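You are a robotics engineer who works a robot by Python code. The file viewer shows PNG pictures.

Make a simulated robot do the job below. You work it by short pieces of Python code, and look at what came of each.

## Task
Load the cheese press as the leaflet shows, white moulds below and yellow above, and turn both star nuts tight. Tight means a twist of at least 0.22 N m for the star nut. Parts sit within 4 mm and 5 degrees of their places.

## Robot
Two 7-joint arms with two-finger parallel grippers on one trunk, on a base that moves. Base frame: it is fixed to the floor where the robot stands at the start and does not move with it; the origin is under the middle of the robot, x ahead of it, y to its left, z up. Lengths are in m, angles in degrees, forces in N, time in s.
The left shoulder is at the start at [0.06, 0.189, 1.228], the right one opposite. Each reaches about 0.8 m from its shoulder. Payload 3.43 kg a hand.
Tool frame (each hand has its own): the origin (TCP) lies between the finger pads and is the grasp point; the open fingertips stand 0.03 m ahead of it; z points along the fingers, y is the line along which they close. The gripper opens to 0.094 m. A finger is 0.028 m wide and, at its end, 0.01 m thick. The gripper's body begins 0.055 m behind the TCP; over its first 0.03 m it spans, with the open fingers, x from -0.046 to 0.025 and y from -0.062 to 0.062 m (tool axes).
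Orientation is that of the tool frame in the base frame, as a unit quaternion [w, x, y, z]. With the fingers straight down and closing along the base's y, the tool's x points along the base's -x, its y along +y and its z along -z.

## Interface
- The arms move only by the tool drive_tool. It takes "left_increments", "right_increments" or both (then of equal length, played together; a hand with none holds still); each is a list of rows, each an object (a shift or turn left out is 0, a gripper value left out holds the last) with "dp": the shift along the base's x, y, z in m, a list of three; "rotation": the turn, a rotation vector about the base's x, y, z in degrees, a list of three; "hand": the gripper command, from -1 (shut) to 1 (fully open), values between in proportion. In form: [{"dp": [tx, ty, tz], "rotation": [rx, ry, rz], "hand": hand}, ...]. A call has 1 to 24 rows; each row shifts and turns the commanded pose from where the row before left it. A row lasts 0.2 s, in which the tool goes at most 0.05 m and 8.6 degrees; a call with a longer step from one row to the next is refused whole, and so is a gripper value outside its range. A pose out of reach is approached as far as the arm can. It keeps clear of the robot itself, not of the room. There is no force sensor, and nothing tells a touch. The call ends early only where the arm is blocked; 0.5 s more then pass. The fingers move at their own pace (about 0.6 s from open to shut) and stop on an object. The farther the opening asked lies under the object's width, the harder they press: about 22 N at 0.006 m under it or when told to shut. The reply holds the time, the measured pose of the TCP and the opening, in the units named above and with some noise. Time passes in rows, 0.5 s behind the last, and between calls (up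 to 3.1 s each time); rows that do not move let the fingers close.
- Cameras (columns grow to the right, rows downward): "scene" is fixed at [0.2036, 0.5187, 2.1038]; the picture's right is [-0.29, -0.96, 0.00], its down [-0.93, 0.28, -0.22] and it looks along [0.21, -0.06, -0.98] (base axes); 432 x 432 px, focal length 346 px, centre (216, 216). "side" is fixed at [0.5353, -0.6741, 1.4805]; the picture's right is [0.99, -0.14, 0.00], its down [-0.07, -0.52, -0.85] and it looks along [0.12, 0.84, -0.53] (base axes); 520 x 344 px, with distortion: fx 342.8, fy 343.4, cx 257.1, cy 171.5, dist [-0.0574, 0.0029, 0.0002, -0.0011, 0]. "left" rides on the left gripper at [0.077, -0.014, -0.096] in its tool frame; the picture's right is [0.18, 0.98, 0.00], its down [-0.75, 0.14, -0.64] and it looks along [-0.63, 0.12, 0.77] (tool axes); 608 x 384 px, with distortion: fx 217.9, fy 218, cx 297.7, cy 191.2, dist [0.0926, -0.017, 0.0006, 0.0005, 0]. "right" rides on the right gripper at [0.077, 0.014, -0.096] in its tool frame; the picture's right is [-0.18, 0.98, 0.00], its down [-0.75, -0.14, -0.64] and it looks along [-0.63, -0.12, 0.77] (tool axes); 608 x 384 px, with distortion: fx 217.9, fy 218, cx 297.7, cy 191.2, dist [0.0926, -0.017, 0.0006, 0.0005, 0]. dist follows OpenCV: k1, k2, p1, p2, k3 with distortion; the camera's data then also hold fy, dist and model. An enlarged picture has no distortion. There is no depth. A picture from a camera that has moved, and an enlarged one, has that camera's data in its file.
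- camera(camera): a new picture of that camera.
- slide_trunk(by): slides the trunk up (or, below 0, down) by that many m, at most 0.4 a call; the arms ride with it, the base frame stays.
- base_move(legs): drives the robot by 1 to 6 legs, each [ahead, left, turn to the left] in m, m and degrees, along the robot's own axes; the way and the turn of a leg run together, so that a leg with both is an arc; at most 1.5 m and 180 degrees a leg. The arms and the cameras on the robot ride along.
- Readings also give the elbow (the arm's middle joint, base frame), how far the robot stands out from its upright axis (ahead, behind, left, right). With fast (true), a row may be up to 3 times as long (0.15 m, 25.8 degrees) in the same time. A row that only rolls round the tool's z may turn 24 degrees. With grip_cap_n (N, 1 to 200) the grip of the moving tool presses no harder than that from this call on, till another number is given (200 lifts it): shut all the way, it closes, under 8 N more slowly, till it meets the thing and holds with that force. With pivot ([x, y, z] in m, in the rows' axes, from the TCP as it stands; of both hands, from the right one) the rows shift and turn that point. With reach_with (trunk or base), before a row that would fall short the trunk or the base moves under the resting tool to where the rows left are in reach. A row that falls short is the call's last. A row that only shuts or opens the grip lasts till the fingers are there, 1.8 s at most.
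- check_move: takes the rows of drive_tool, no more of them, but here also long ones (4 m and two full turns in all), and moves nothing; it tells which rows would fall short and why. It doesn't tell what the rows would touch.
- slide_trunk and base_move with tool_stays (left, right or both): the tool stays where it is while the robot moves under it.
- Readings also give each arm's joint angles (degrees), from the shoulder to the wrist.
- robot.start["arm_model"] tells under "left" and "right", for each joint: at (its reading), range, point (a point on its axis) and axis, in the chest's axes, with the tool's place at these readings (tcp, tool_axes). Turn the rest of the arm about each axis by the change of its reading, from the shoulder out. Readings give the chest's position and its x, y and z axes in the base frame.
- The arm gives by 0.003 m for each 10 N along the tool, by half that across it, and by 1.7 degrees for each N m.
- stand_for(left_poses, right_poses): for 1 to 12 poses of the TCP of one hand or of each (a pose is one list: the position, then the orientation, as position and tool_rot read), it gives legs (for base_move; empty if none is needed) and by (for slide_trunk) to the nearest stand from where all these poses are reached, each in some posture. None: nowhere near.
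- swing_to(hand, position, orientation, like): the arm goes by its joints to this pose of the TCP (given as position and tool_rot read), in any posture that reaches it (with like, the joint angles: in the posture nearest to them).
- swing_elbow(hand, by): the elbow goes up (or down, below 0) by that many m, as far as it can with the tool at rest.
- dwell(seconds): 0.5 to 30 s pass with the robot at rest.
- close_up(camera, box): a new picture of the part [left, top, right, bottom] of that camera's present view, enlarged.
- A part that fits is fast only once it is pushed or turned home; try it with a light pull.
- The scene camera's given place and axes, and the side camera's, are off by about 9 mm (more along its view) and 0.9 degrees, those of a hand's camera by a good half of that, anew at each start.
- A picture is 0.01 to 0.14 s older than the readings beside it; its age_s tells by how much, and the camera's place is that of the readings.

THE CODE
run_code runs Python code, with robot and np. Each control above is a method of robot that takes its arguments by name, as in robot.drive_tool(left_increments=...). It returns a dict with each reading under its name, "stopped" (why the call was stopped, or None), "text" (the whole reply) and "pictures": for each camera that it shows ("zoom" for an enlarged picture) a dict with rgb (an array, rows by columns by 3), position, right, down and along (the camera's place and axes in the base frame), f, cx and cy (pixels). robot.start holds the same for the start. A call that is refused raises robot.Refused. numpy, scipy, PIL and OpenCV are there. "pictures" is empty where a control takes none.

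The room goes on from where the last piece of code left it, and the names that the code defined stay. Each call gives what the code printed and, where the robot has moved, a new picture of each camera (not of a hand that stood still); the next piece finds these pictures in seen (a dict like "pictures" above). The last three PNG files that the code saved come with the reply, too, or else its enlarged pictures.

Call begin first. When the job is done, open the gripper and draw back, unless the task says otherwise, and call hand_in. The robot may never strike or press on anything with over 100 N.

Request:
begin()

```text
The code runs in /workdir/runs/start0.
time_s: 0.0
left_position: [0.2379, 0.5002, 1.0056]
left_tool_rot: [-0.002, 0.0, 1.0, -0.001]
left_gripper_width: 0.0943
left_joint angles: [60.2, 25.9, 24.9, 104.9, 0.0, 24.3, -60.1]
left_elbow: [0.1694, 0.3786, 1.4445]
right_position: [0.3308, -0.112, 1.0527]
right_tool_rot: [-0.001, 0.0, 1.0, -0.001]
right_gripper_width: 0.094
right_joint angles: [-15.6, 10.1, 24.1, 123.4, 0.0, 22.3, 15.6]
right_elbow: [0.2008, -0.149, 1.4954]
trunk travel left (down, up): [-0.8, 0.19]
robot x, y, heading: [0.0002, 0.0006, -0.0]
stands out: [0.381, 0.23, 0.562, 0.268]
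chest position: [0.0006, 0.0017, 1.2272]
chest axes: [[1.0, 0.0, -0.0008], [0.0, 1.0, -0.0012], [0.0008, 0.0012, 1.0]]
at 0 s; pictures: scene, right, left, side
```

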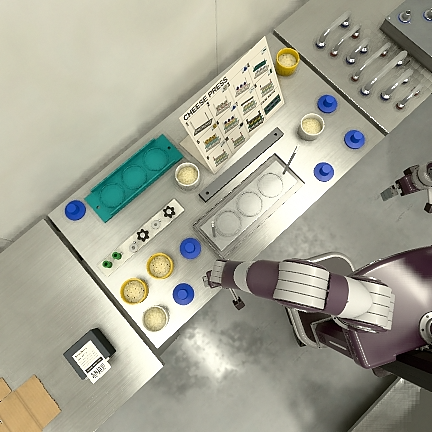

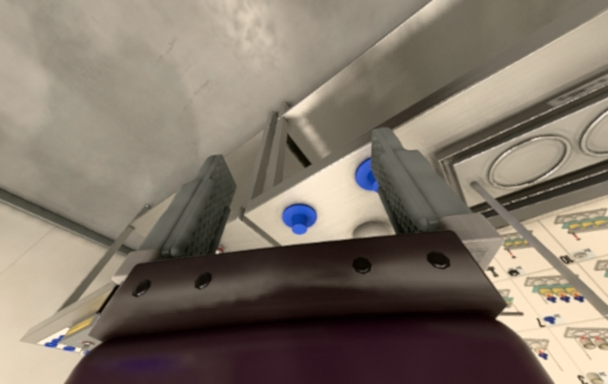

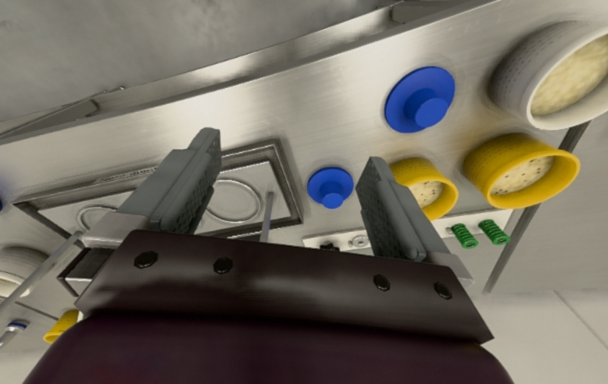

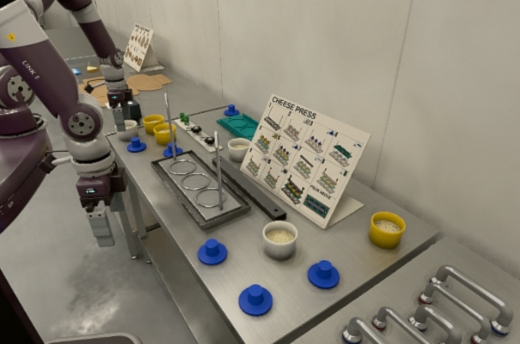

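```python
from PIL import Image
print(robot.start.keys())
print(robot.start['arm_model'])
def save(p,name,scale=1):
    im=Image.fromarray(p['rgb'])
    if scale!=1: im=im.resize((int(im.width*scale),int(im.height*scale)),Image.LANCZOS)
    im.save(name)
r=robot.close_up(camera='side',box=[235,85,380,235]); print(r['text']); save(r['pictures']['zoom'],'a.png')
print({k:v for k,v in r['pictures']['zoom'].items() if k!='rgb'}, r['pictures']['zoom']['rgb'].shape)
r=robot.close_up(camera='scene',box=[165,30,305,180]); save(r['pictures']['zoom'],'b.png')
```

```text
dict_keys(['stopped', 'text', 'time_s', 'left_position', 'left_tool_rot', 'left_gripper_width', 'left_joint angles', 'left_elbow', 'right_position', 'right_tool_rot', 'right_gripper_width', 'right_joint angles', 'right_elbow', 'trunk travel left (down, up)', 'robot x, y, heading', 'stands out', 'chest position', 'chest axes', 'pictures', 'arm_model'])
{'left': {'at': [60.16, 25.93, 24.92, 104.86, -0.01, 24.29, -60.15], 'range': [[-129.0, 129.0], [-18.0, 155.0], [-26.0, 95.0], [2.0, 147.0], [-164.0, 164.0], [-115.0, 55.0], [-172.0, 172.0]], 'point': [[0.059, 0.1875, -0.0993], [0.059, 0.1874, 0.0007], [0.0934, 0.2474, 0.1436], [0.1655, 0.3731, 0.2171], [0.199, 0.4315, 0.1526], [0.2368, 0.4973, -0.015], [0.2368, 0.4974, -0.085]], 'axis': [[-0.0008, -0.0012, 1.0], [-0.8674, 0.4976, -0.0001], [-0.8674, 0.4976, -0.0001], [-0.8674, 0.4976, -0.0001], [-0.2054, -0.3578, 0.9109], [-0.8673, 0.4978, 0.0], [-0.0007, -0.0012, 1.0]], 'slides': [False, False, False, False, False, False, False], 'tcp': [0.2369, 0.4976, -0.22], 'tool_axes': [[-1.0, 0.0, -0.0007], [0.0, 1.0, 0.0012], [0.0007, 0.0012, -1.0]]}, 'right': {'at': [-15.63, 10.14, 24.12, 123.44, 0.0, 22.3, 15.63], 'range': [[-129.0, 129.0], [-18.0, 155.0], [-26.0, 95.0],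 [2.0, 147.0], [-164.0, 164.0], [-115.0, 55.0], [-172.0, 172.0]], 'point': [[0.059, -0.1902, -0.0998], [0.059, -0.1903, 0.0002], [0.0857, -0.1829, 0.1565], [0.1993, -0.1513, 0.2684], [0.2619, -0.1337, 0.2015], [0.3293, -0.1147, 0.0314], [0.3293, -0.1146, -0.0386]], 'axis': [[0.0008, 0.0012, -1.0], [-0.2695, 0.963, 0.0009], [-0.2695, 0.963, 0.0009], [-0.2695, 0.963, 0.0009], [0.3662, 0.1034, -0.9248], [-0.2695, 0.963, 0.0009], [0.0008, 0.0012, -1.0]], 'slides': [False, False, False, False, False, False, False], 'tcp': [0.3294, -0.1144, -0.1736], 'tool_axes': [[-1.0, -0.0001, -0.0008], [-0.0001, 1.0, 0.0012], [0.0008, 0.0012, -1.0]]}}
2.29 times; it has an f, cx and cy of its own
{'position': array([ 0.5353, -0.6741,  1.4805]), 'right': array([ 0.9902, -0.1394,  0.    ]), 'down': array([-0.0738, -0.5244, -0.8482]), 'along': array([ 0.1182,  0.84  , -0.5296]), 'f': 784.8, 'cx': 142.7, 'cy': 200.0, 'age_s': 0.038} (347, 520, 3)
at 0 s; pictures: a.png, b.png
```

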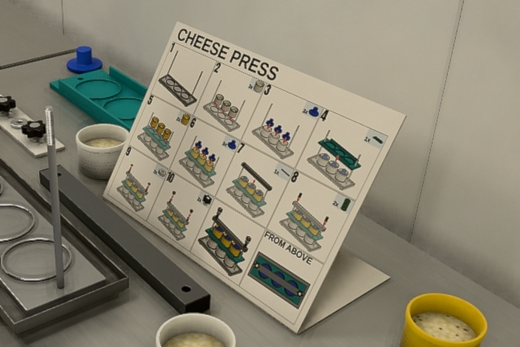

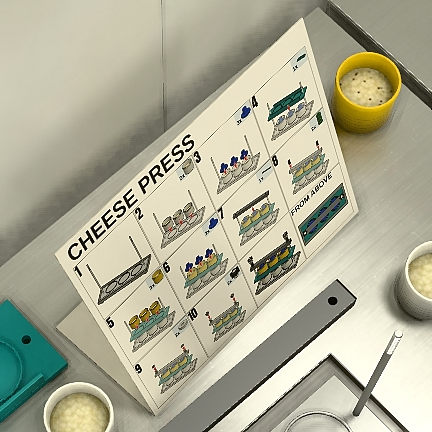

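```python
def zoom(cam,box,name=None,scale=1):
    r=robot.close_up(camera=cam,box=list(box)); p=r['pictures']['zoom']
    if name: save(p,name,scale)
    return p
zoom('side',[248,105,318,165],'a.png',2)
zoom('side',[295,120,365,180],'b.png',2)
zoom('side',[238,145,308,205],'c.png',2)
```

```text
at 0 s; pictures: a.png, b.png, c.png
```

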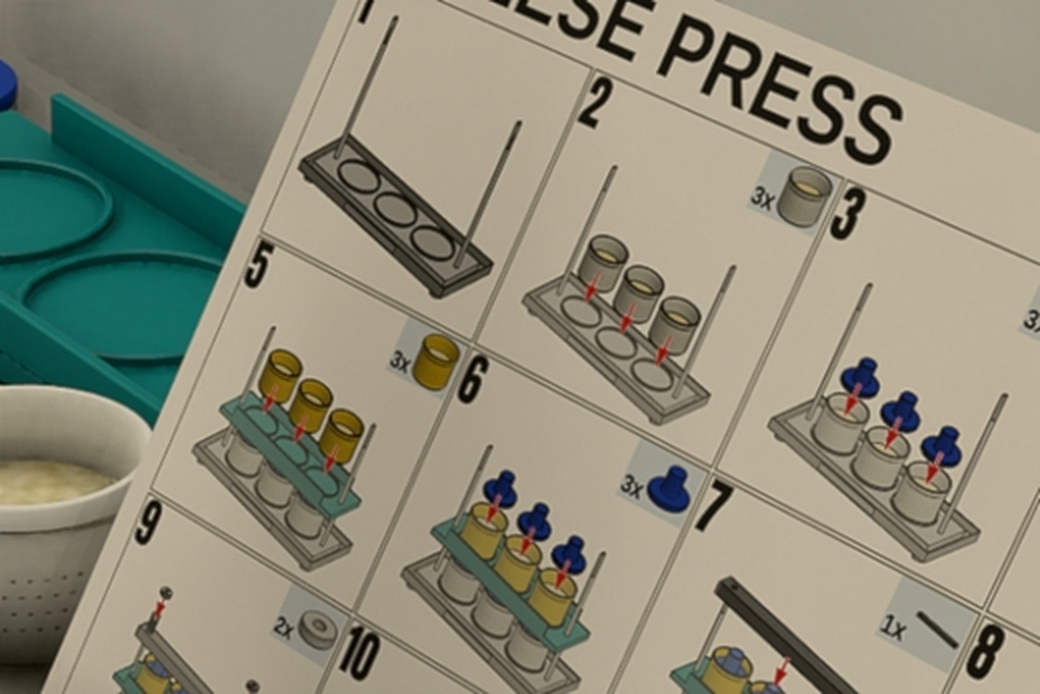

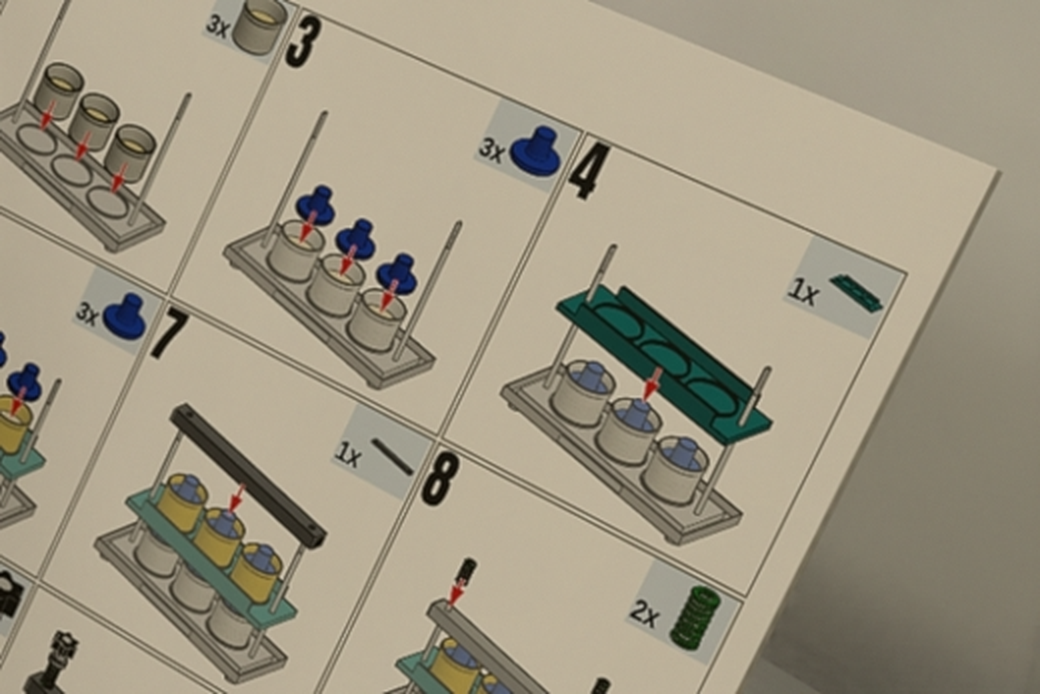

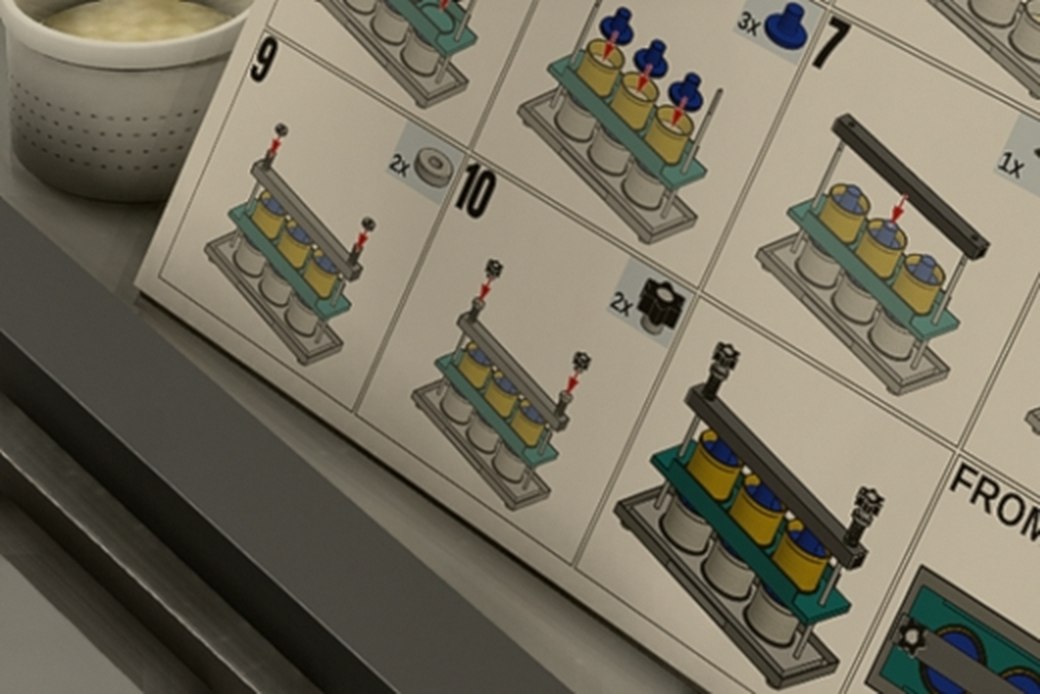

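```python
zoom('side',[278,165,348,225],'a.png',2)
zoom('scene',[95,185,195,285],'b.png',2)
zoom('scene',[80,125,190,235],'c.png',2)
```

```text
at 0 s; pictures: a.png, b.png, c.png
```

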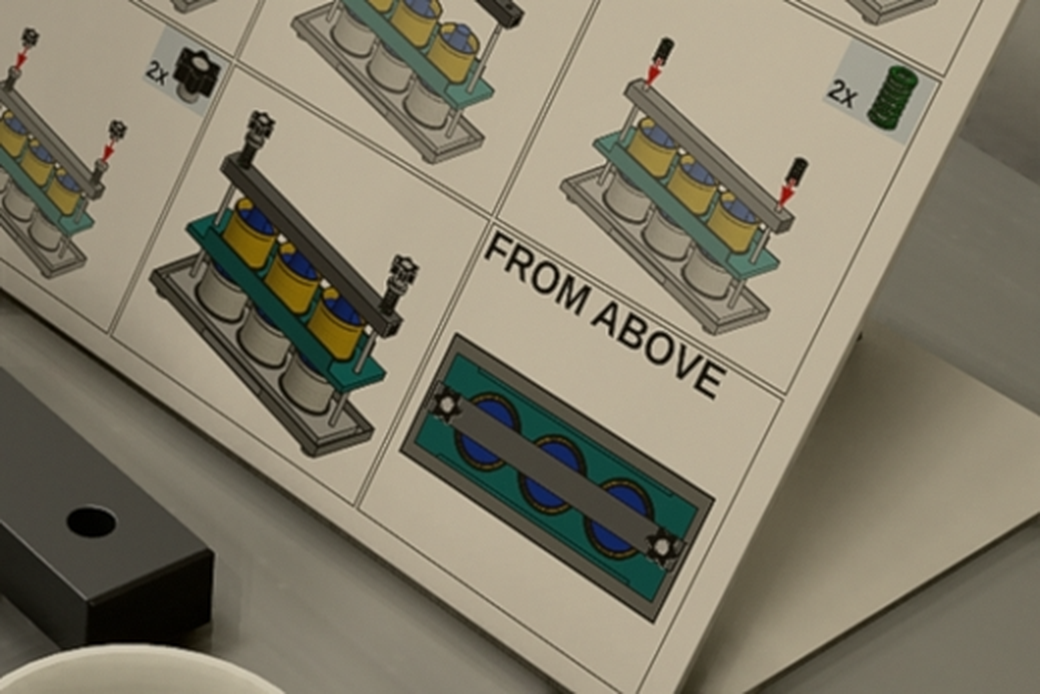

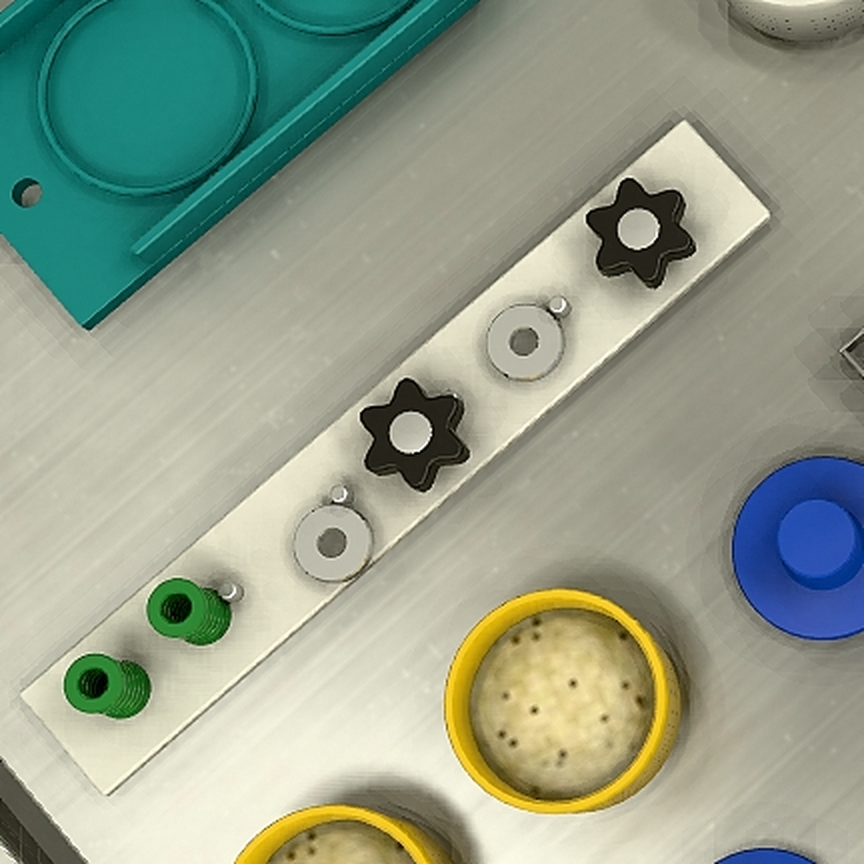

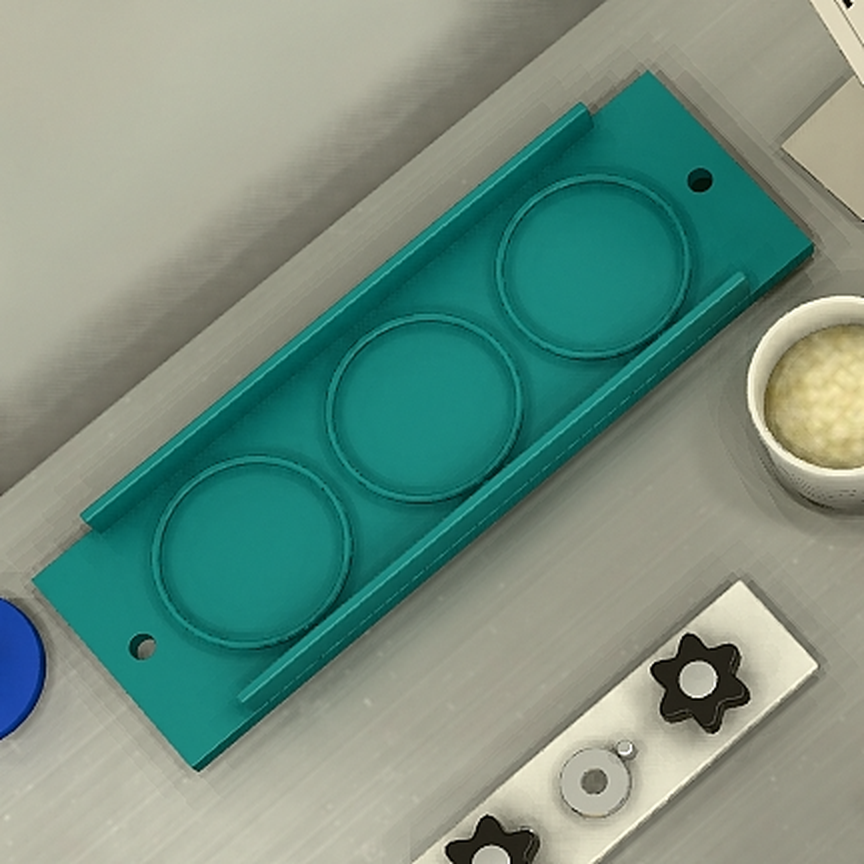

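```python
import cv2, pickle, time
from scipy.spatial.transform import Rotation as Rot
from scipy.optimize import least_squares
np.set_printoptions(precision=4,suppress=True,linewidth=160)
for k,p in robot.start['pictures'].items():
    print(k,{a:b for a,b in p.items() if a!='rgb'})
Z={}
Z['side_rack']=zoom('side',[160,100,240,160],'a.png',2)
Z['side_base']=zoom('side',[140,85,290,240],'b.png',2)
Z['scene_base']=zoom('scene',[185,125,315,265],'c.png',2)
```

```text
scene {'position': array([0.2036, 0.5187, 2.1038]), 'right': array([-0.2904, -0.9569,  0.    ]), 'down': array([-0.9345,  0.2836, -0.2153]), 'along': array([ 0.2061, -0.0625, -0.9765]), 'f': 345.7, 'cx': 216.0, 'cy': 216.0, 'age_s': 0.08}
right {'position': array([ 0.2552, -0.0961,  1.1498]), 'right': array([ 0.1823,  0.9832, -0.0017]), 'down': array([ 0.7539, -0.1387,  0.6422]), 'along': array([ 0.6313, -0.1183, -0.7665]), 'f': 217.9, 'cx': 297.7, 'cy': 191.2, 'fy': 218.0, 'dist': array([ 0.0926, -0.017 ,  0.0006,  0.0005,  0.    ]), 'model': 'radial', 'age_s': 0.045}
left {'position': array([0.1619, 0.4833, 1.1018]), 'right': array([-0.1849,  0.9827, -0.0011]), 'down': array([0.7532, 0.1424, 0.6421]), 'along': array([ 0.6312,  0.1179, -0.7666]), 'f': 217.9, 'cx': 297.7, 'cy': 191.2, 'fy': 218.0, 'dist': array([ 0.0926, -0.017 ,  0.0006,  0.0005,  0.    ]), 'model': 'radial', 'age_s': 0.047}
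side {'position': array([ 0.5353, -0.6741,  1.4805]), 'right': array([ 0.9902, -0.1394,  0.    ]), 'down': array([-0.0738, -0.5244, -0.8482]), 'along': array([ 0.1182,  0.84  , -0.5296]), 'f': 342.8, 'cx': 257.1, 'cy': 171.5, 'fy': 343.4, 'dist': array([-0.0574,  0.0029,  0.0002, -0.0011,  0.    ]), 'model': 'radial', 'age_s': 0.038}
at 0 s; pictures: a.png, b.png, c.png
```

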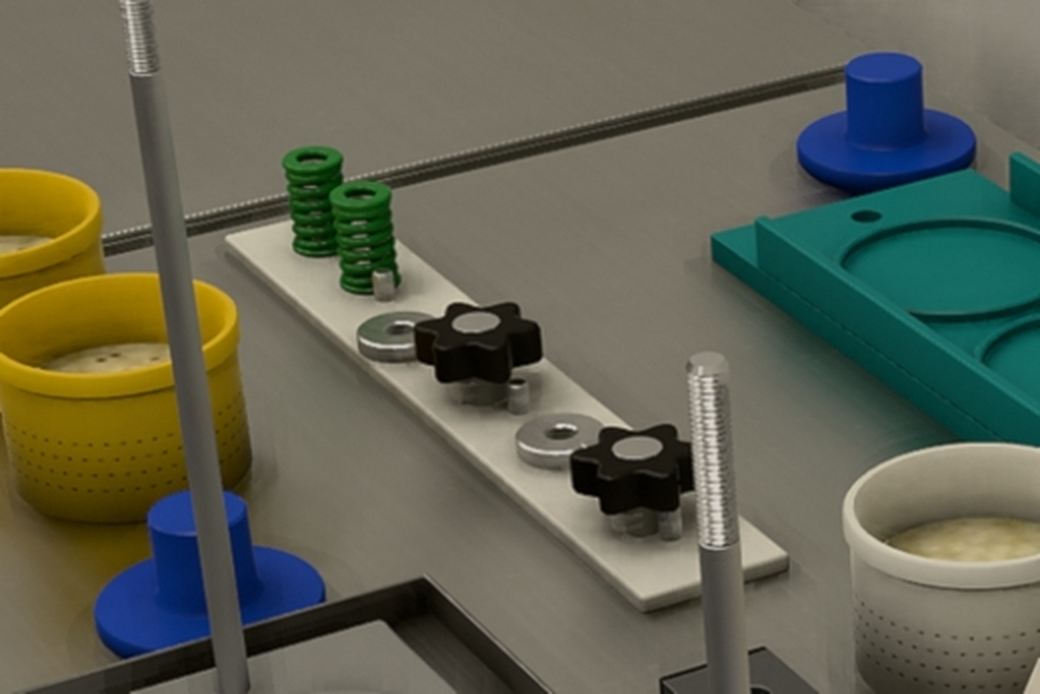

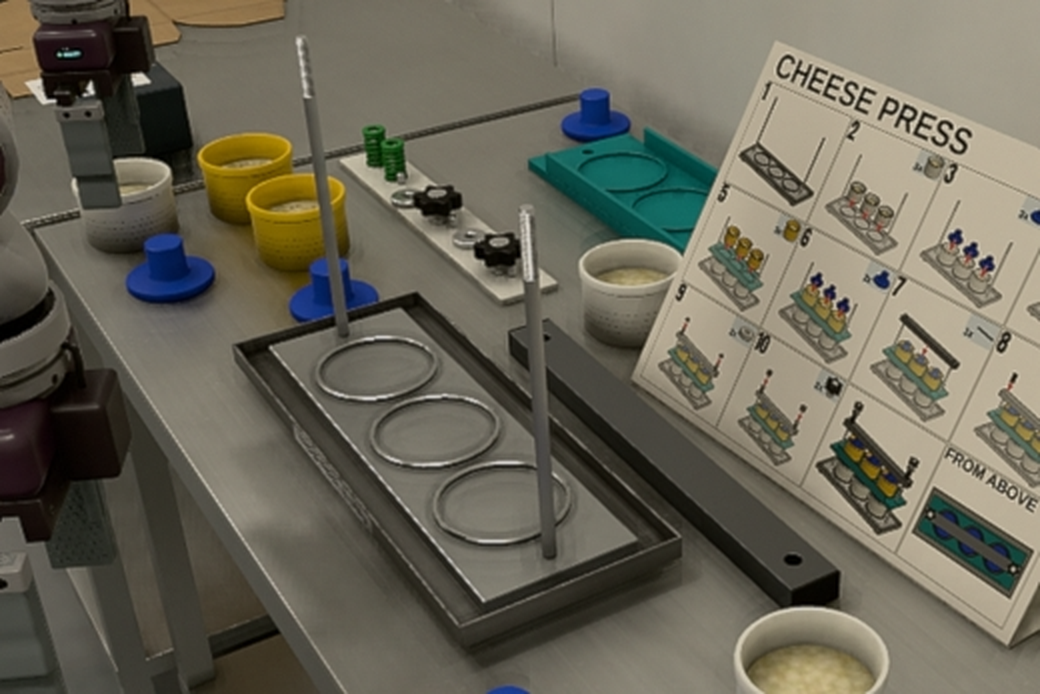

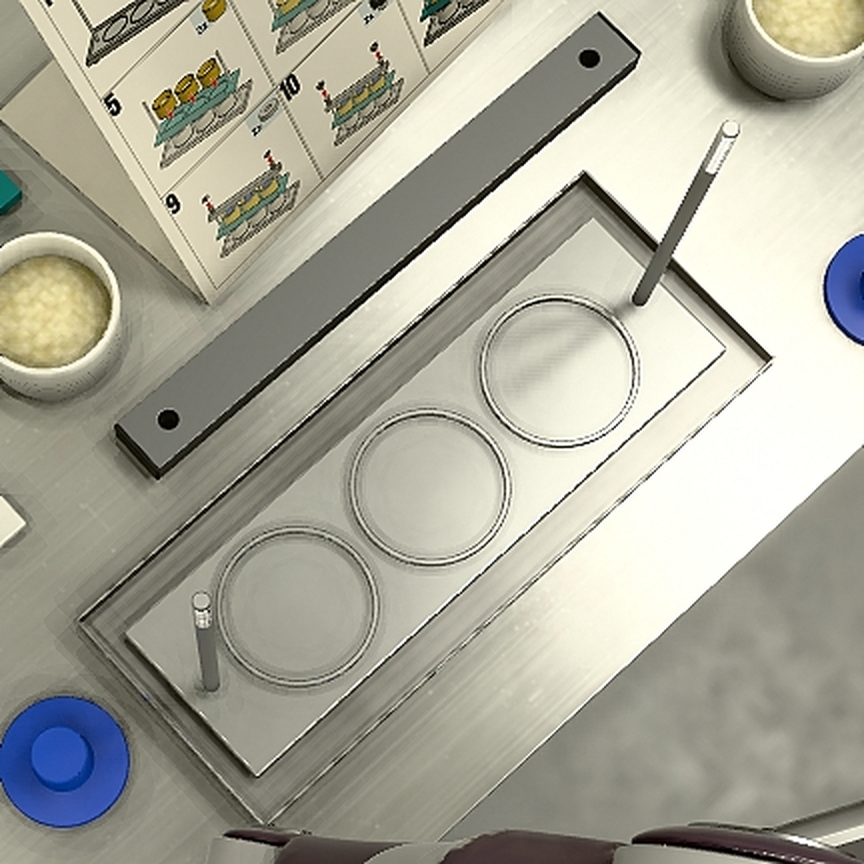

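```python
def camR(p): return np.array([p['right'],p['down'],p['along']],float).T  # cam->base
def KD(p):
    K=np.array([[p['f'],0,p['cx']],[0,p.get('fy',p['f']),p['cy']],[0,0,1.]])
    D=np.array(p.get('dist',np.zeros(5)),float)
    return K,D
def ray(p,u,v):
    K,D=KD(p)
    if np.any(D): x=cv2.undistortPointsIter(np.array([[[u,v]]],float),K,D,None,None,(3,50,1e-9))[0,0]
    else: x=np.array([(u-K[0,2])/K[0,0],(v-K[1,2])/K[1,1]])
    d=camR(p)@np.array([x[0],x[1],1.]); return np.array(p['position'],float),d/np.linalg.norm(d)
def proj(p,X):
    X=np.atleast_2d(np.array(X,float)); K,D=KD(p)
    Xc=(X-np.array(p['position']))@camR(p)
    uv,_=cv2.projectPoints(Xc,np.zeros(3),np.zeros(3),K,D); uv=uv[:,0]
    return uv if len(uv)>1 else uv[0]
def onz(p,u,v,z):
    o,d=ray(p,u,v); return o+d*(z-o[2])/d[2]
def tri(obs):
    A=np.zeros((3,3));b=np.zeros(3); rs=[ray(*o) for o in obs]
    for o,d in rs:
        M=np.eye(3)-np.outer(d,d);A+=M;b+=M@o
    X=np.linalg.solve(A,b)
    return X,[float(np.round(np.linalg.norm(np.cross(X-o,d))*1000,1)) for o,d in rs]
a,b=Z['scene_base'],Z['side_base']
for n,s,t in [('rod1top',(202,600),(302,38)),('rod1base',(211,688),(343,335)),('rod2top',(731,128),(527,207)),('rod2base',(640,302),(549,555)),
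  ('barhole1',(168,419),(546,338)),('barhole2',(590,58),(793,559)),('plate c1',(125,635),(383,309)),('plate c2',(257,775),(269,346)),('plate c3',(724,348),(487,602)),('plate c4',(594,218),(637,542)),
  ('leaflet corner',(210,303),(632,381)),('follower top',(60,757),(329,267))]:
    print(n,tri([(a,s[0]/2,s[1]/2),(b,t[0]/2,t[1]/2)]))
S=robot.start['pictures']['scene']
for n,uv in dict(w1=(155,320),w2=(187,175),w3=(312,125),y1=(134,291),y2=(160,265),y3=(288,59),f1=(183,294),f2=(190,248),f3=(75,210),f4=(327,103),f5=(354,139),f6=(324,171),tc1=(142,348),tc2=(387,135),tc3=(48,217),tc4=(272,30)).items():
    print(n,onz(S,*uv,0.88))
```

```text
rod1top (array([0.3937, 0.4679, 1.0985]), [6.8, 6.8])
rod1base (array([0.3916, 0.4656, 0.8421]), [6.3, 6.3])
rod2top (array([0.5488, 0.1438, 1.1004]), [6.1, 6.1])
rod2base (array([0.5466, 0.1413, 0.8445]), [5.3, 5.3])
barhole1 (array([0.56  , 0.4428, 0.8391]), [6.2, 6.2])
barhole2 (array([0.7098, 0.1177, 0.8426]), [6.5, 6.5])
plate c1 (array([0.4299, 0.5045, 0.8453]), [13.1, 13.1])
plate c2 (array([0.333 , 0.4543, 0.8428]), [7.0, 7.0])
plate c3 (array([0.5042, 0.1006, 0.8422]), [5.0, 5.0])
plate c4 (array([0.6073, 0.1502, 0.8426]), [5.9, 5.9])
leaflet corner (array([0.6288, 0.3947, 0.821 ]), [7.7, 7.7])
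follower top (array([0.3756, 0.5627, 0.8574]), [6.5, 6.5])
w1 [0.1756 0.744  0.88  ]
w2 [0.6428 0.4983 0.88  ]
w3 [ 0.6978 -0.0173  0.88  ]
y1 [0.29  0.789 0.88 ]
y2 [0.3503 0.68   0.88  ]
y3 [ 0.9975 -0.0253  0.88  ]
f1 [0.231  0.6295 0.88  ]
f2 [0.3773 0.5626 0.88  ]
f3 [0.6323 0.9249 0.88  ]
f4 [ 0.7686 -0.1059  0.88  ]
f5 [ 0.5968 -0.1504  0.88  ]
f6 [0.5094 0.0047 0.88  ]
tc1 [0.1012 0.8084 0.88  ]
tc2 [ 0.5755 -0.2772  0.88  ]
tc3 [0.6351 1.0239 0.88  ]
tc4 [ 1.1447 -0.0076  0.88  ]
at 0 s; pictures: none, as the robot has not moved
```

```python
rs=[robot.dwell(seconds=0.5) for i in range(8)]
for k in ['left_position','left_tool_rot','left_gripper_width','left_joint angles','robot x, y, heading','chest position']:
    A=np.array([r[k] for r in rs]); print(k,A.mean(0),A.std(0))
print(rs[0]['left_position'],rs[0]['left_tool_rot'],rs[0]['left_joint angles'])
for i in range(4):
    r=robot.camera(camera='left'); p=r['pictures']['left']; print(p['position'],p['along'],p['right'], r.keys())
r=robot.close_up(camera='left',box=[380,50,460,130]); p=r['pictures']['zoom']; print(r['text'],{a:b for a,b in p.items() if a!='rgb'},p['rgb'].shape); save(p,'a.png')
zoom('side',[180,215,350,330],'b.png',2)
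```

```text
left_position [0.2388 0.5008 1.0063] [0. 0. 0.]
left_tool_rot [-0.002  0.     1.    -0.001] [0. 0. 0. 0.]
left_gripper_width 0.0943 0.0
left_joint angles [ 60.1     26.1     24.9    104.7      0.      24.475  -60.0875] [0.     0.     0.     0.     0.     0.0433 0.0331]
robot x, y, heading [0.0002 0.0006 0.    ] [0. 0. 0.]
chest position [0.0006 0.0017 1.2272] [0. 0. 0.]
[0.2388, 0.5008, 1.0063] [-0.002, 0.0, 1.0, -0.001] [60.1, 26.1, 24.9, 104.7, 0.0, 24.5, -60.0]
[0.162  0.4856 1.1017] [ 0.631   0.1171 -0.7669] [-0.1836  0.983  -0.001 ] dict_keys(['stopped', 'text', 'taken', 'pictures'])
[0.162  0.4856 1.1017] [ 0.631   0.1171 -0.7669] [-0.1836  0.983  -0.001 ] dict_keys(['stopped', 'text', 'taken', 'pictures'])
[0.162  0.4856 1.1017] [ 0.631   0.1171 -0.7669] [-0.1836  0.983  -0.001 ] dict_keys(['stopped', 'text', 'taken', 'pictures'])
[0.162  0.4856 1.1017] [ 0.631   0.1171 -0.7669] [-0.1836  0.983  -0.001 ] dict_keys(['stopped', 'text', 'taken', 'pictures'])
4.99 times; it has an f, cx and cy of its own {'position': array([0.162 , 0.4856, 1.1017]), 'right': array([-0.1836,  0.983 , -0.001 ]), 'down': array([0.7538, 0.1414, 0.6418]), 'along': array([ 0.631 ,  0.1171, -0.7669]), 'f': 1086.6, 'cx': -278.6, 'cy': 675.1, 'age_s': 0.053} (384, 608, 3)
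at 4 s; pictures: scene, side, a.png, b.png
```

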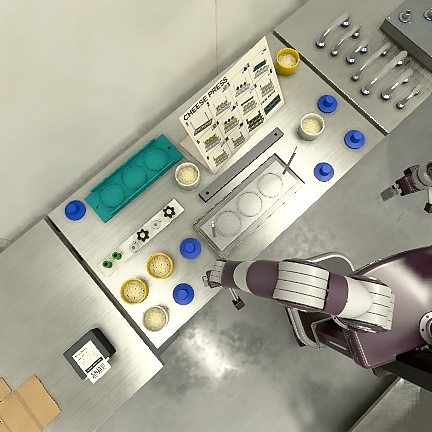

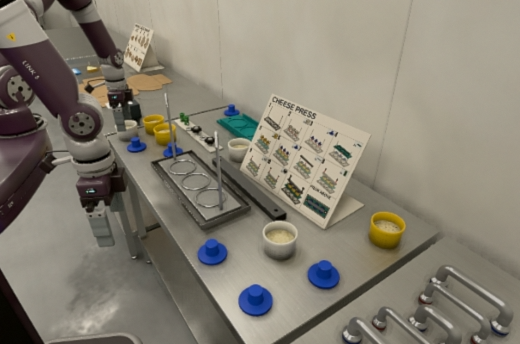

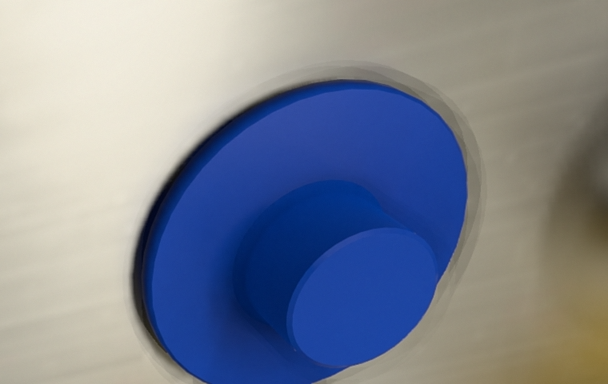

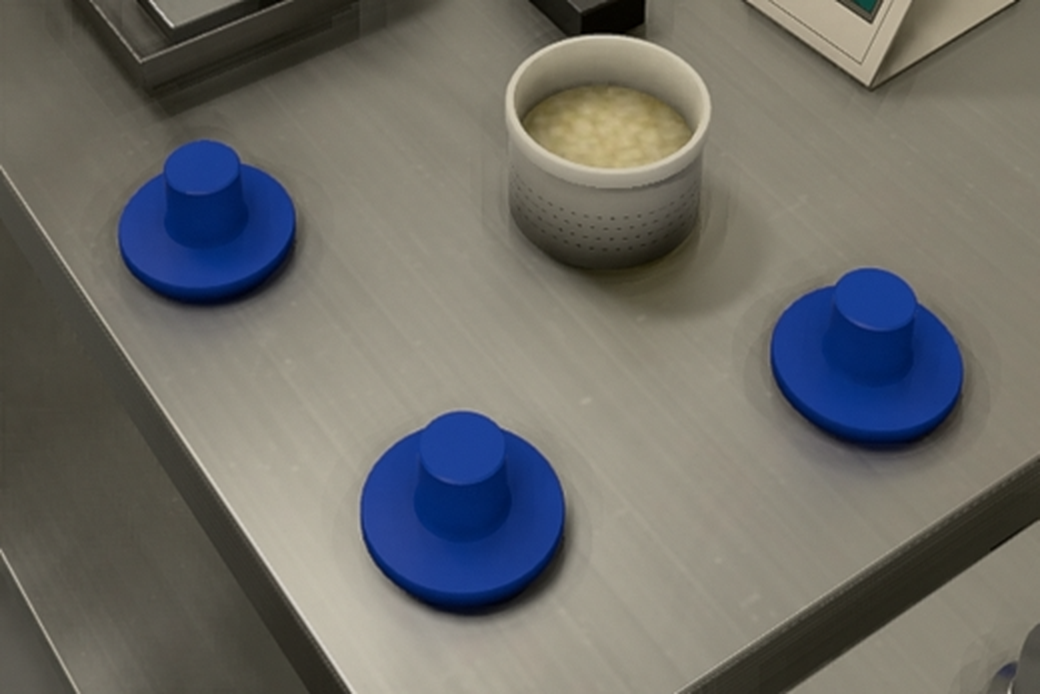

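```python
Z['scene_all']=zoom('scene',[216,200,432,432],'a.png',2)
zoom('side',[0,150,260,344],'b.png',2)
zoom('scene',[0,0,432,432],'c.png',2)
```

```text
at 4 s; pictures: a.png, b.png, c.png
```

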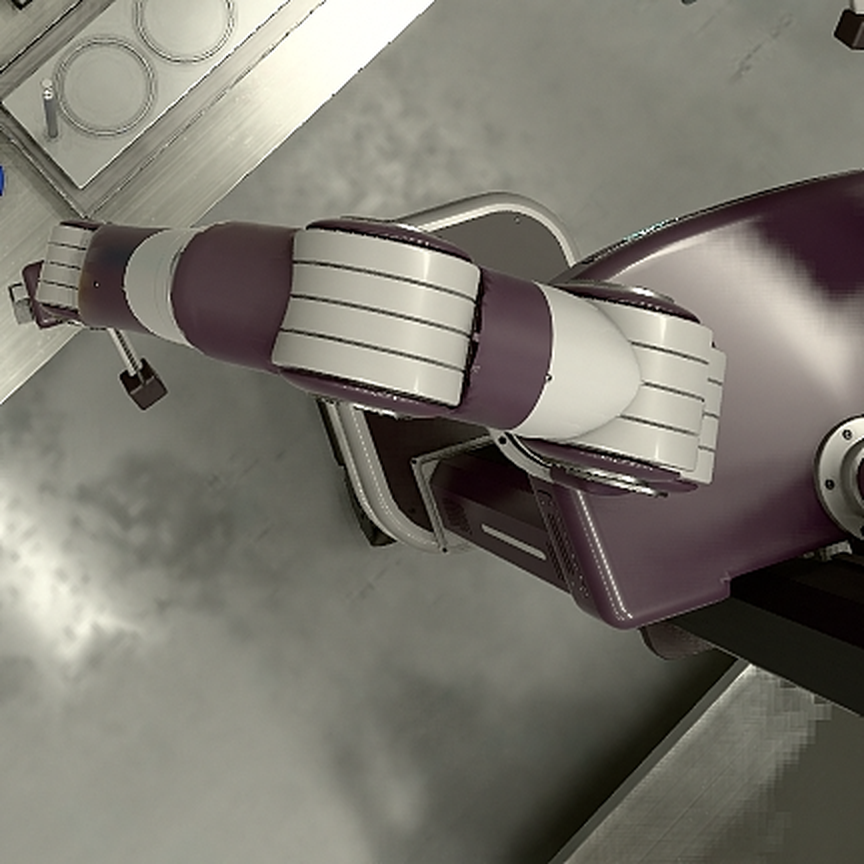

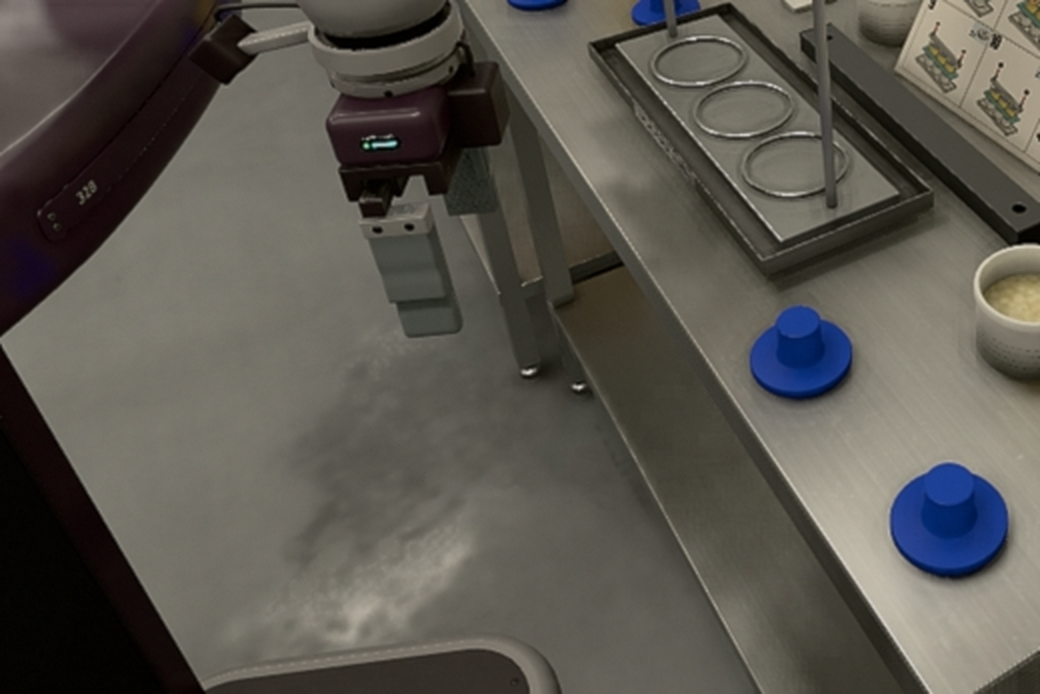

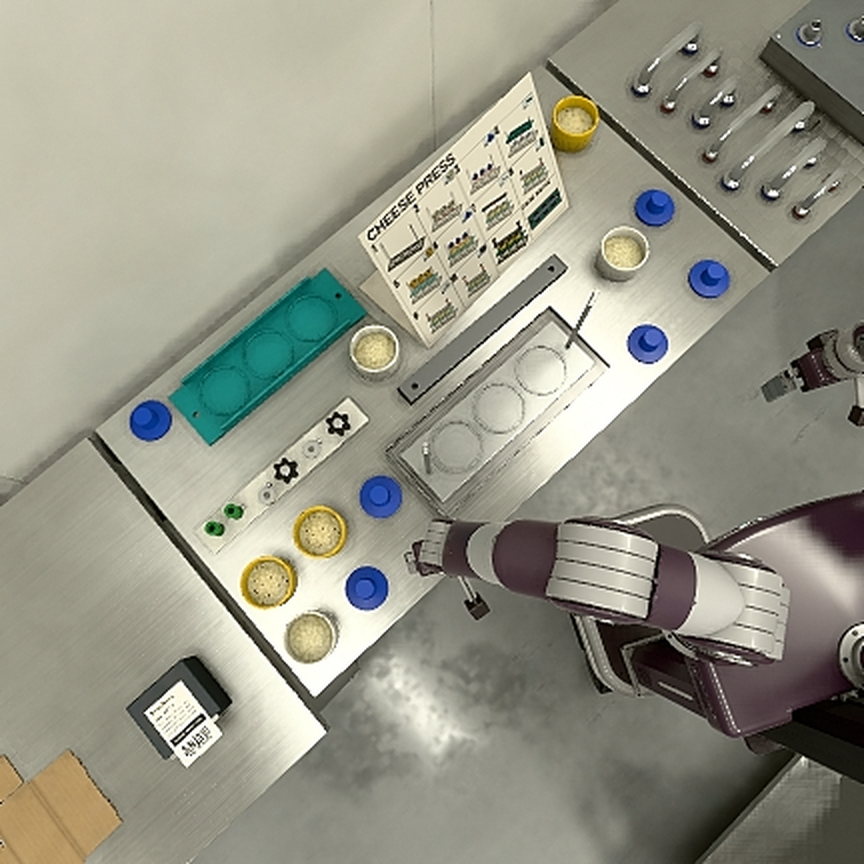

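```python
TH=np.radians(25.6)
U=np.array([np.cos(TH),np.sin(TH),0]);V=np.array([-np.sin(TH),np.cos(TH),0]);W=np.array([0,0,1.])
def T(u,v,z): return u*U+v*V+z*W
def uvz(X): X=np.array(X); return np.array([X@U,X@V,X[2]])
for n,(x,y,z) in dict(w1=(311,636,.885),w2=(374,348,.885),w3=(625,249,.885),y1=(268,582,.885),y2=(320,530,.885),y3=(575,118,.885),f1=(365,587,.857),f2=(379,494,.857),f3=(147,418,.857),f4=(656,204,.857),f5=(712,277,.857),f6=(651,342,.857),
   tc1=(313,697,.82),tc2=(773,271,.82),tc3=(93,436,.82),tc4=(543,65,.82),back=(800,755,.82),back2=(690,860,.82),left_t=(327,730,.82),teal=(270,355,.83),h1=(196,414,.83),h2=(338,296,.83),nut1=(338,423,.85),nut2=(285,470,.85),s1=(211,528,.86),s2=(231,511,.86),lt1=(358,238,1.04),lt2=(531,73,1.04),lb1=(430,347,.82),lb2=(570,207,.82)).items():
    print(n,uvz(onz(S,x/2,y/2,z)))
p=Z['scene_all']
for q in [(500,192),(580,260),(318,400),(375,545),(440,552)]: print(onz(p,q[0]/2,q[1]/2,0.25))
print(tri([(S,358/2,238/2),(robot.start['pictures']['side'],272,94)]),tri([(S,531/2,73/2),(robot.start['pictures']['side'],370,135)]))
```

```text
w1 [0.4834 0.5887 0.885 ]
w2 [0.7964 0.1699 0.885 ]
w3 [ 0.6211 -0.3172  0.885 ]
y1 [0.6017 0.5854 0.885 ]
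y2 [0.6089 0.4615 0.885 ]
y3 [ 0.888  -0.4489  0.885 ]
f1 [0.4842 0.4697 0.857 ]
f2 [0.5906 0.3426 0.857 ]
f3 [0.9872 0.5661 0.857 ]
f4 [ 0.6522 -0.4489  0.857 ]
f5 [ 0.4706 -0.4153  0.857 ]
f6 [ 0.4586 -0.2313  0.857 ]
tc1 [0.4066 0.6638 0.82  ]
tc2 [ 0.3987 -0.5386  0.82  ]
tc3 [1.0456 0.6687 0.82  ]
tc4 [ 1.0521 -0.5343  0.82  ]
back [-0.2324  0.1059  0.82  ]
back2 [-0.2158  0.3655  0.82  ]
left_t [0.3489 0.681  0.82  ]
teal [0.9391 0.3182 0.83  ]
h1 [0.9432 0.4968 0.83  ]
h2 [0.9427 0.1413 0.83  ]
nut1 [0.7426 0.3106 0.85  ]
nut2 [0.7412 0.4402 0.85  ]
s1 [0.7473 0.6046 0.86  ]
s2 [0.7468 0.5591 0.86  ]
lt1 [0.9108 0.0877 1.04  ]
lt2 [ 0.9443 -0.3503  1.04  ]
lb1 [0.7447 0.0766 0.82  ]
lb2 [ 0.7738 -0.3386  0.82  ]
[ 0.2233 -0.1509  0.25  ]
[ 0.0994 -0.225   0.25  ]
[0.0254 0.1965 0.25  ]
[-0.1775  0.1856  0.25  ]
[-0.2117  0.1041  0.25  ]
(array([0.7559, 0.4743, 1.0768]), [6.6, 6.6]) (array([0.9625, 0.111 , 1.08  ]), [8.4, 8.4])
at 4 s; pictures: none, as the robot has not moved
```

```python
LAST=dict(rs[-1])
def upd(r):
    global LAST
    if 'left_position' in r: LAST=r
    if r.get('stopped'): print('STOPPED:',r['stopped'])
    return r
def q2R(q): return Rot.from_quat([q[1],q[2],q[3],q[0]]).as_matrix()
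def R2q(R): q=Rot.from_matrix(R).as_quat(); return [float(q[3]),float(q[0]),float(q[1]),float(q[2])]
def pose(h): return np.array(LAST[h+'_position'],float),q2R(LAST[h+'_tool_rot'])
def rv(axis,deg): return Rot.from_rotvec(np.radians(deg)*np.array(axis,float)).as_matrix()
def Rd(yaw=0,tilt=0,side=0):
    # yaw relative to table; tilt>0: fingers swing towards tool -x (away from the camera side); side: about tool x
    return rv(W,np.degrees(TH)+yaw)@np.diag([-1.,1,-1])@rv([0,1,0],-tilt)@rv([1,0,0],side)
def st():
    for h in ['left','right']:
        p,R=pose(h); print(h,'uvz',uvz(p),'z',uvz(R[:,2]).round(3),'y',uvz(R[:,1]).round(3),'w',LAST[h+'_gripper_width'],'J',LAST[h+'_joint angles'])
    b=LAST['robot x, y, heading']; print('base uv',uvz([b[0],b[1],0])[:2],'hd',round(b[2]-np.degrees(TH),2),'chest z',LAST['chest position'][2],'out',LAST['stands out'],'t',LAST['time_s'])
def base_to(u,v,hd,**kw):
    b=LAST['robot x, y, heading']; tgt=T(u,v,0)[:2]; d=tgt-np.array(b[:2]); a=np.radians(b[2])
    turn=hd+np.degrees(TH)-b[2]
    loc=np.array([[np.cos(a),np.sin(a)],[-np.sin(a),np.cos(a)]])@d
    legs=[]
    if np.linalg.norm(loc)>0.003: legs.append([float(loc[0]),float(loc[1]),0])
    if abs(turn)>0.5: legs.append([0,0,float(turn)])
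    if legs: r=upd(robot.base_move(legs=legs,**kw)); return r
print(Rd(0,30)[:,2]@U)
r=upd(robot.slide_trunk(by=0.17)); st()
r=base_to(0.08,0.07,0); print(r['text']); st()
```

```text
0.49999999999999994
left uvz [0.4311 0.3479 1.177 ] z [-0.004 -0.    -1.   ] y [ 0.432  0.902 -0.002] w 0.0943 J [60.1, 25.9, 25.1, 104.7, -0.1, 24.4, -60.0]
right uvz [ 0.2504 -0.2438  1.223 ] z [-0.003 -0.001 -1.   ] y [ 0.432  0.902 -0.002] w 0.094 J [-15.6, 10.6, 23.5, 123.8, -0.1, 22.2, 15.7]
base uv [0.0004 0.0005] hd -25.6 chest z 1.3975 out [0.381, 0.23, 0.562, 0.268] t 6.7
time_s: 9.7
left_position: [0.0394, 0.6515, 1.1753]
left_tool_rot: [-0.001, -0.222, 0.975, -0.002]
left_gripper_width: 0.0943
left_joint angles: [60.1, 25.9, 25.0, 104.6, 0.0, 24.5, -60.1]
left_elbow: [0.0291, 0.5083, 1.6139]
right_position: [0.3872, 0.1412, 1.2234]
right_tool_rot: [-0.001, -0.224, 0.975, -0.002]
right_gripper_width: 0.094
right_joint angles: [-15.7, 10.6, 23.5, 123.8, -0.2, 22.2, 15.8]
right_elbow: [0.2858, 0.0536, 1.6644]
trunk travel left (down, up): [-0.97, 0.02]
robot x, y, heading: [0.0406, 0.0967, 25.5]
stands out: [0.381, 0.255, 0.563, 0.268]
chest position: [0.0422, 0.1004, 1.397]
chest axes: [[0.9007, 0.4344, -0.0009], [-0.4344, 0.9007, -0.0016], [0.0001, 0.0018, 1.0]]
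left uvz [0.317  0.5705 1.1753] z [-0.003 -0.003 -1.   ] y [-0.001  1.    -0.003] w 0.0943 J [60.1, 25.9, 25.0, 104.6, 0.0, 24.5, -60.1]
right uvz [ 0.4102 -0.04    1.2234] z [-0.003 -0.003 -1.   ] y [-0.005  1.    -0.003] w 0.094 J [-15.7, 10.6, 23.5, 123.8, -0.2, 22.2, 15.8]
base uv [0.0784 0.0697] hd -0.1 chest z 1.397 out [0.381, 0.255, 0.563, 0.268] t 9.7
at 10 s; pictures: scene, right, left, side
```

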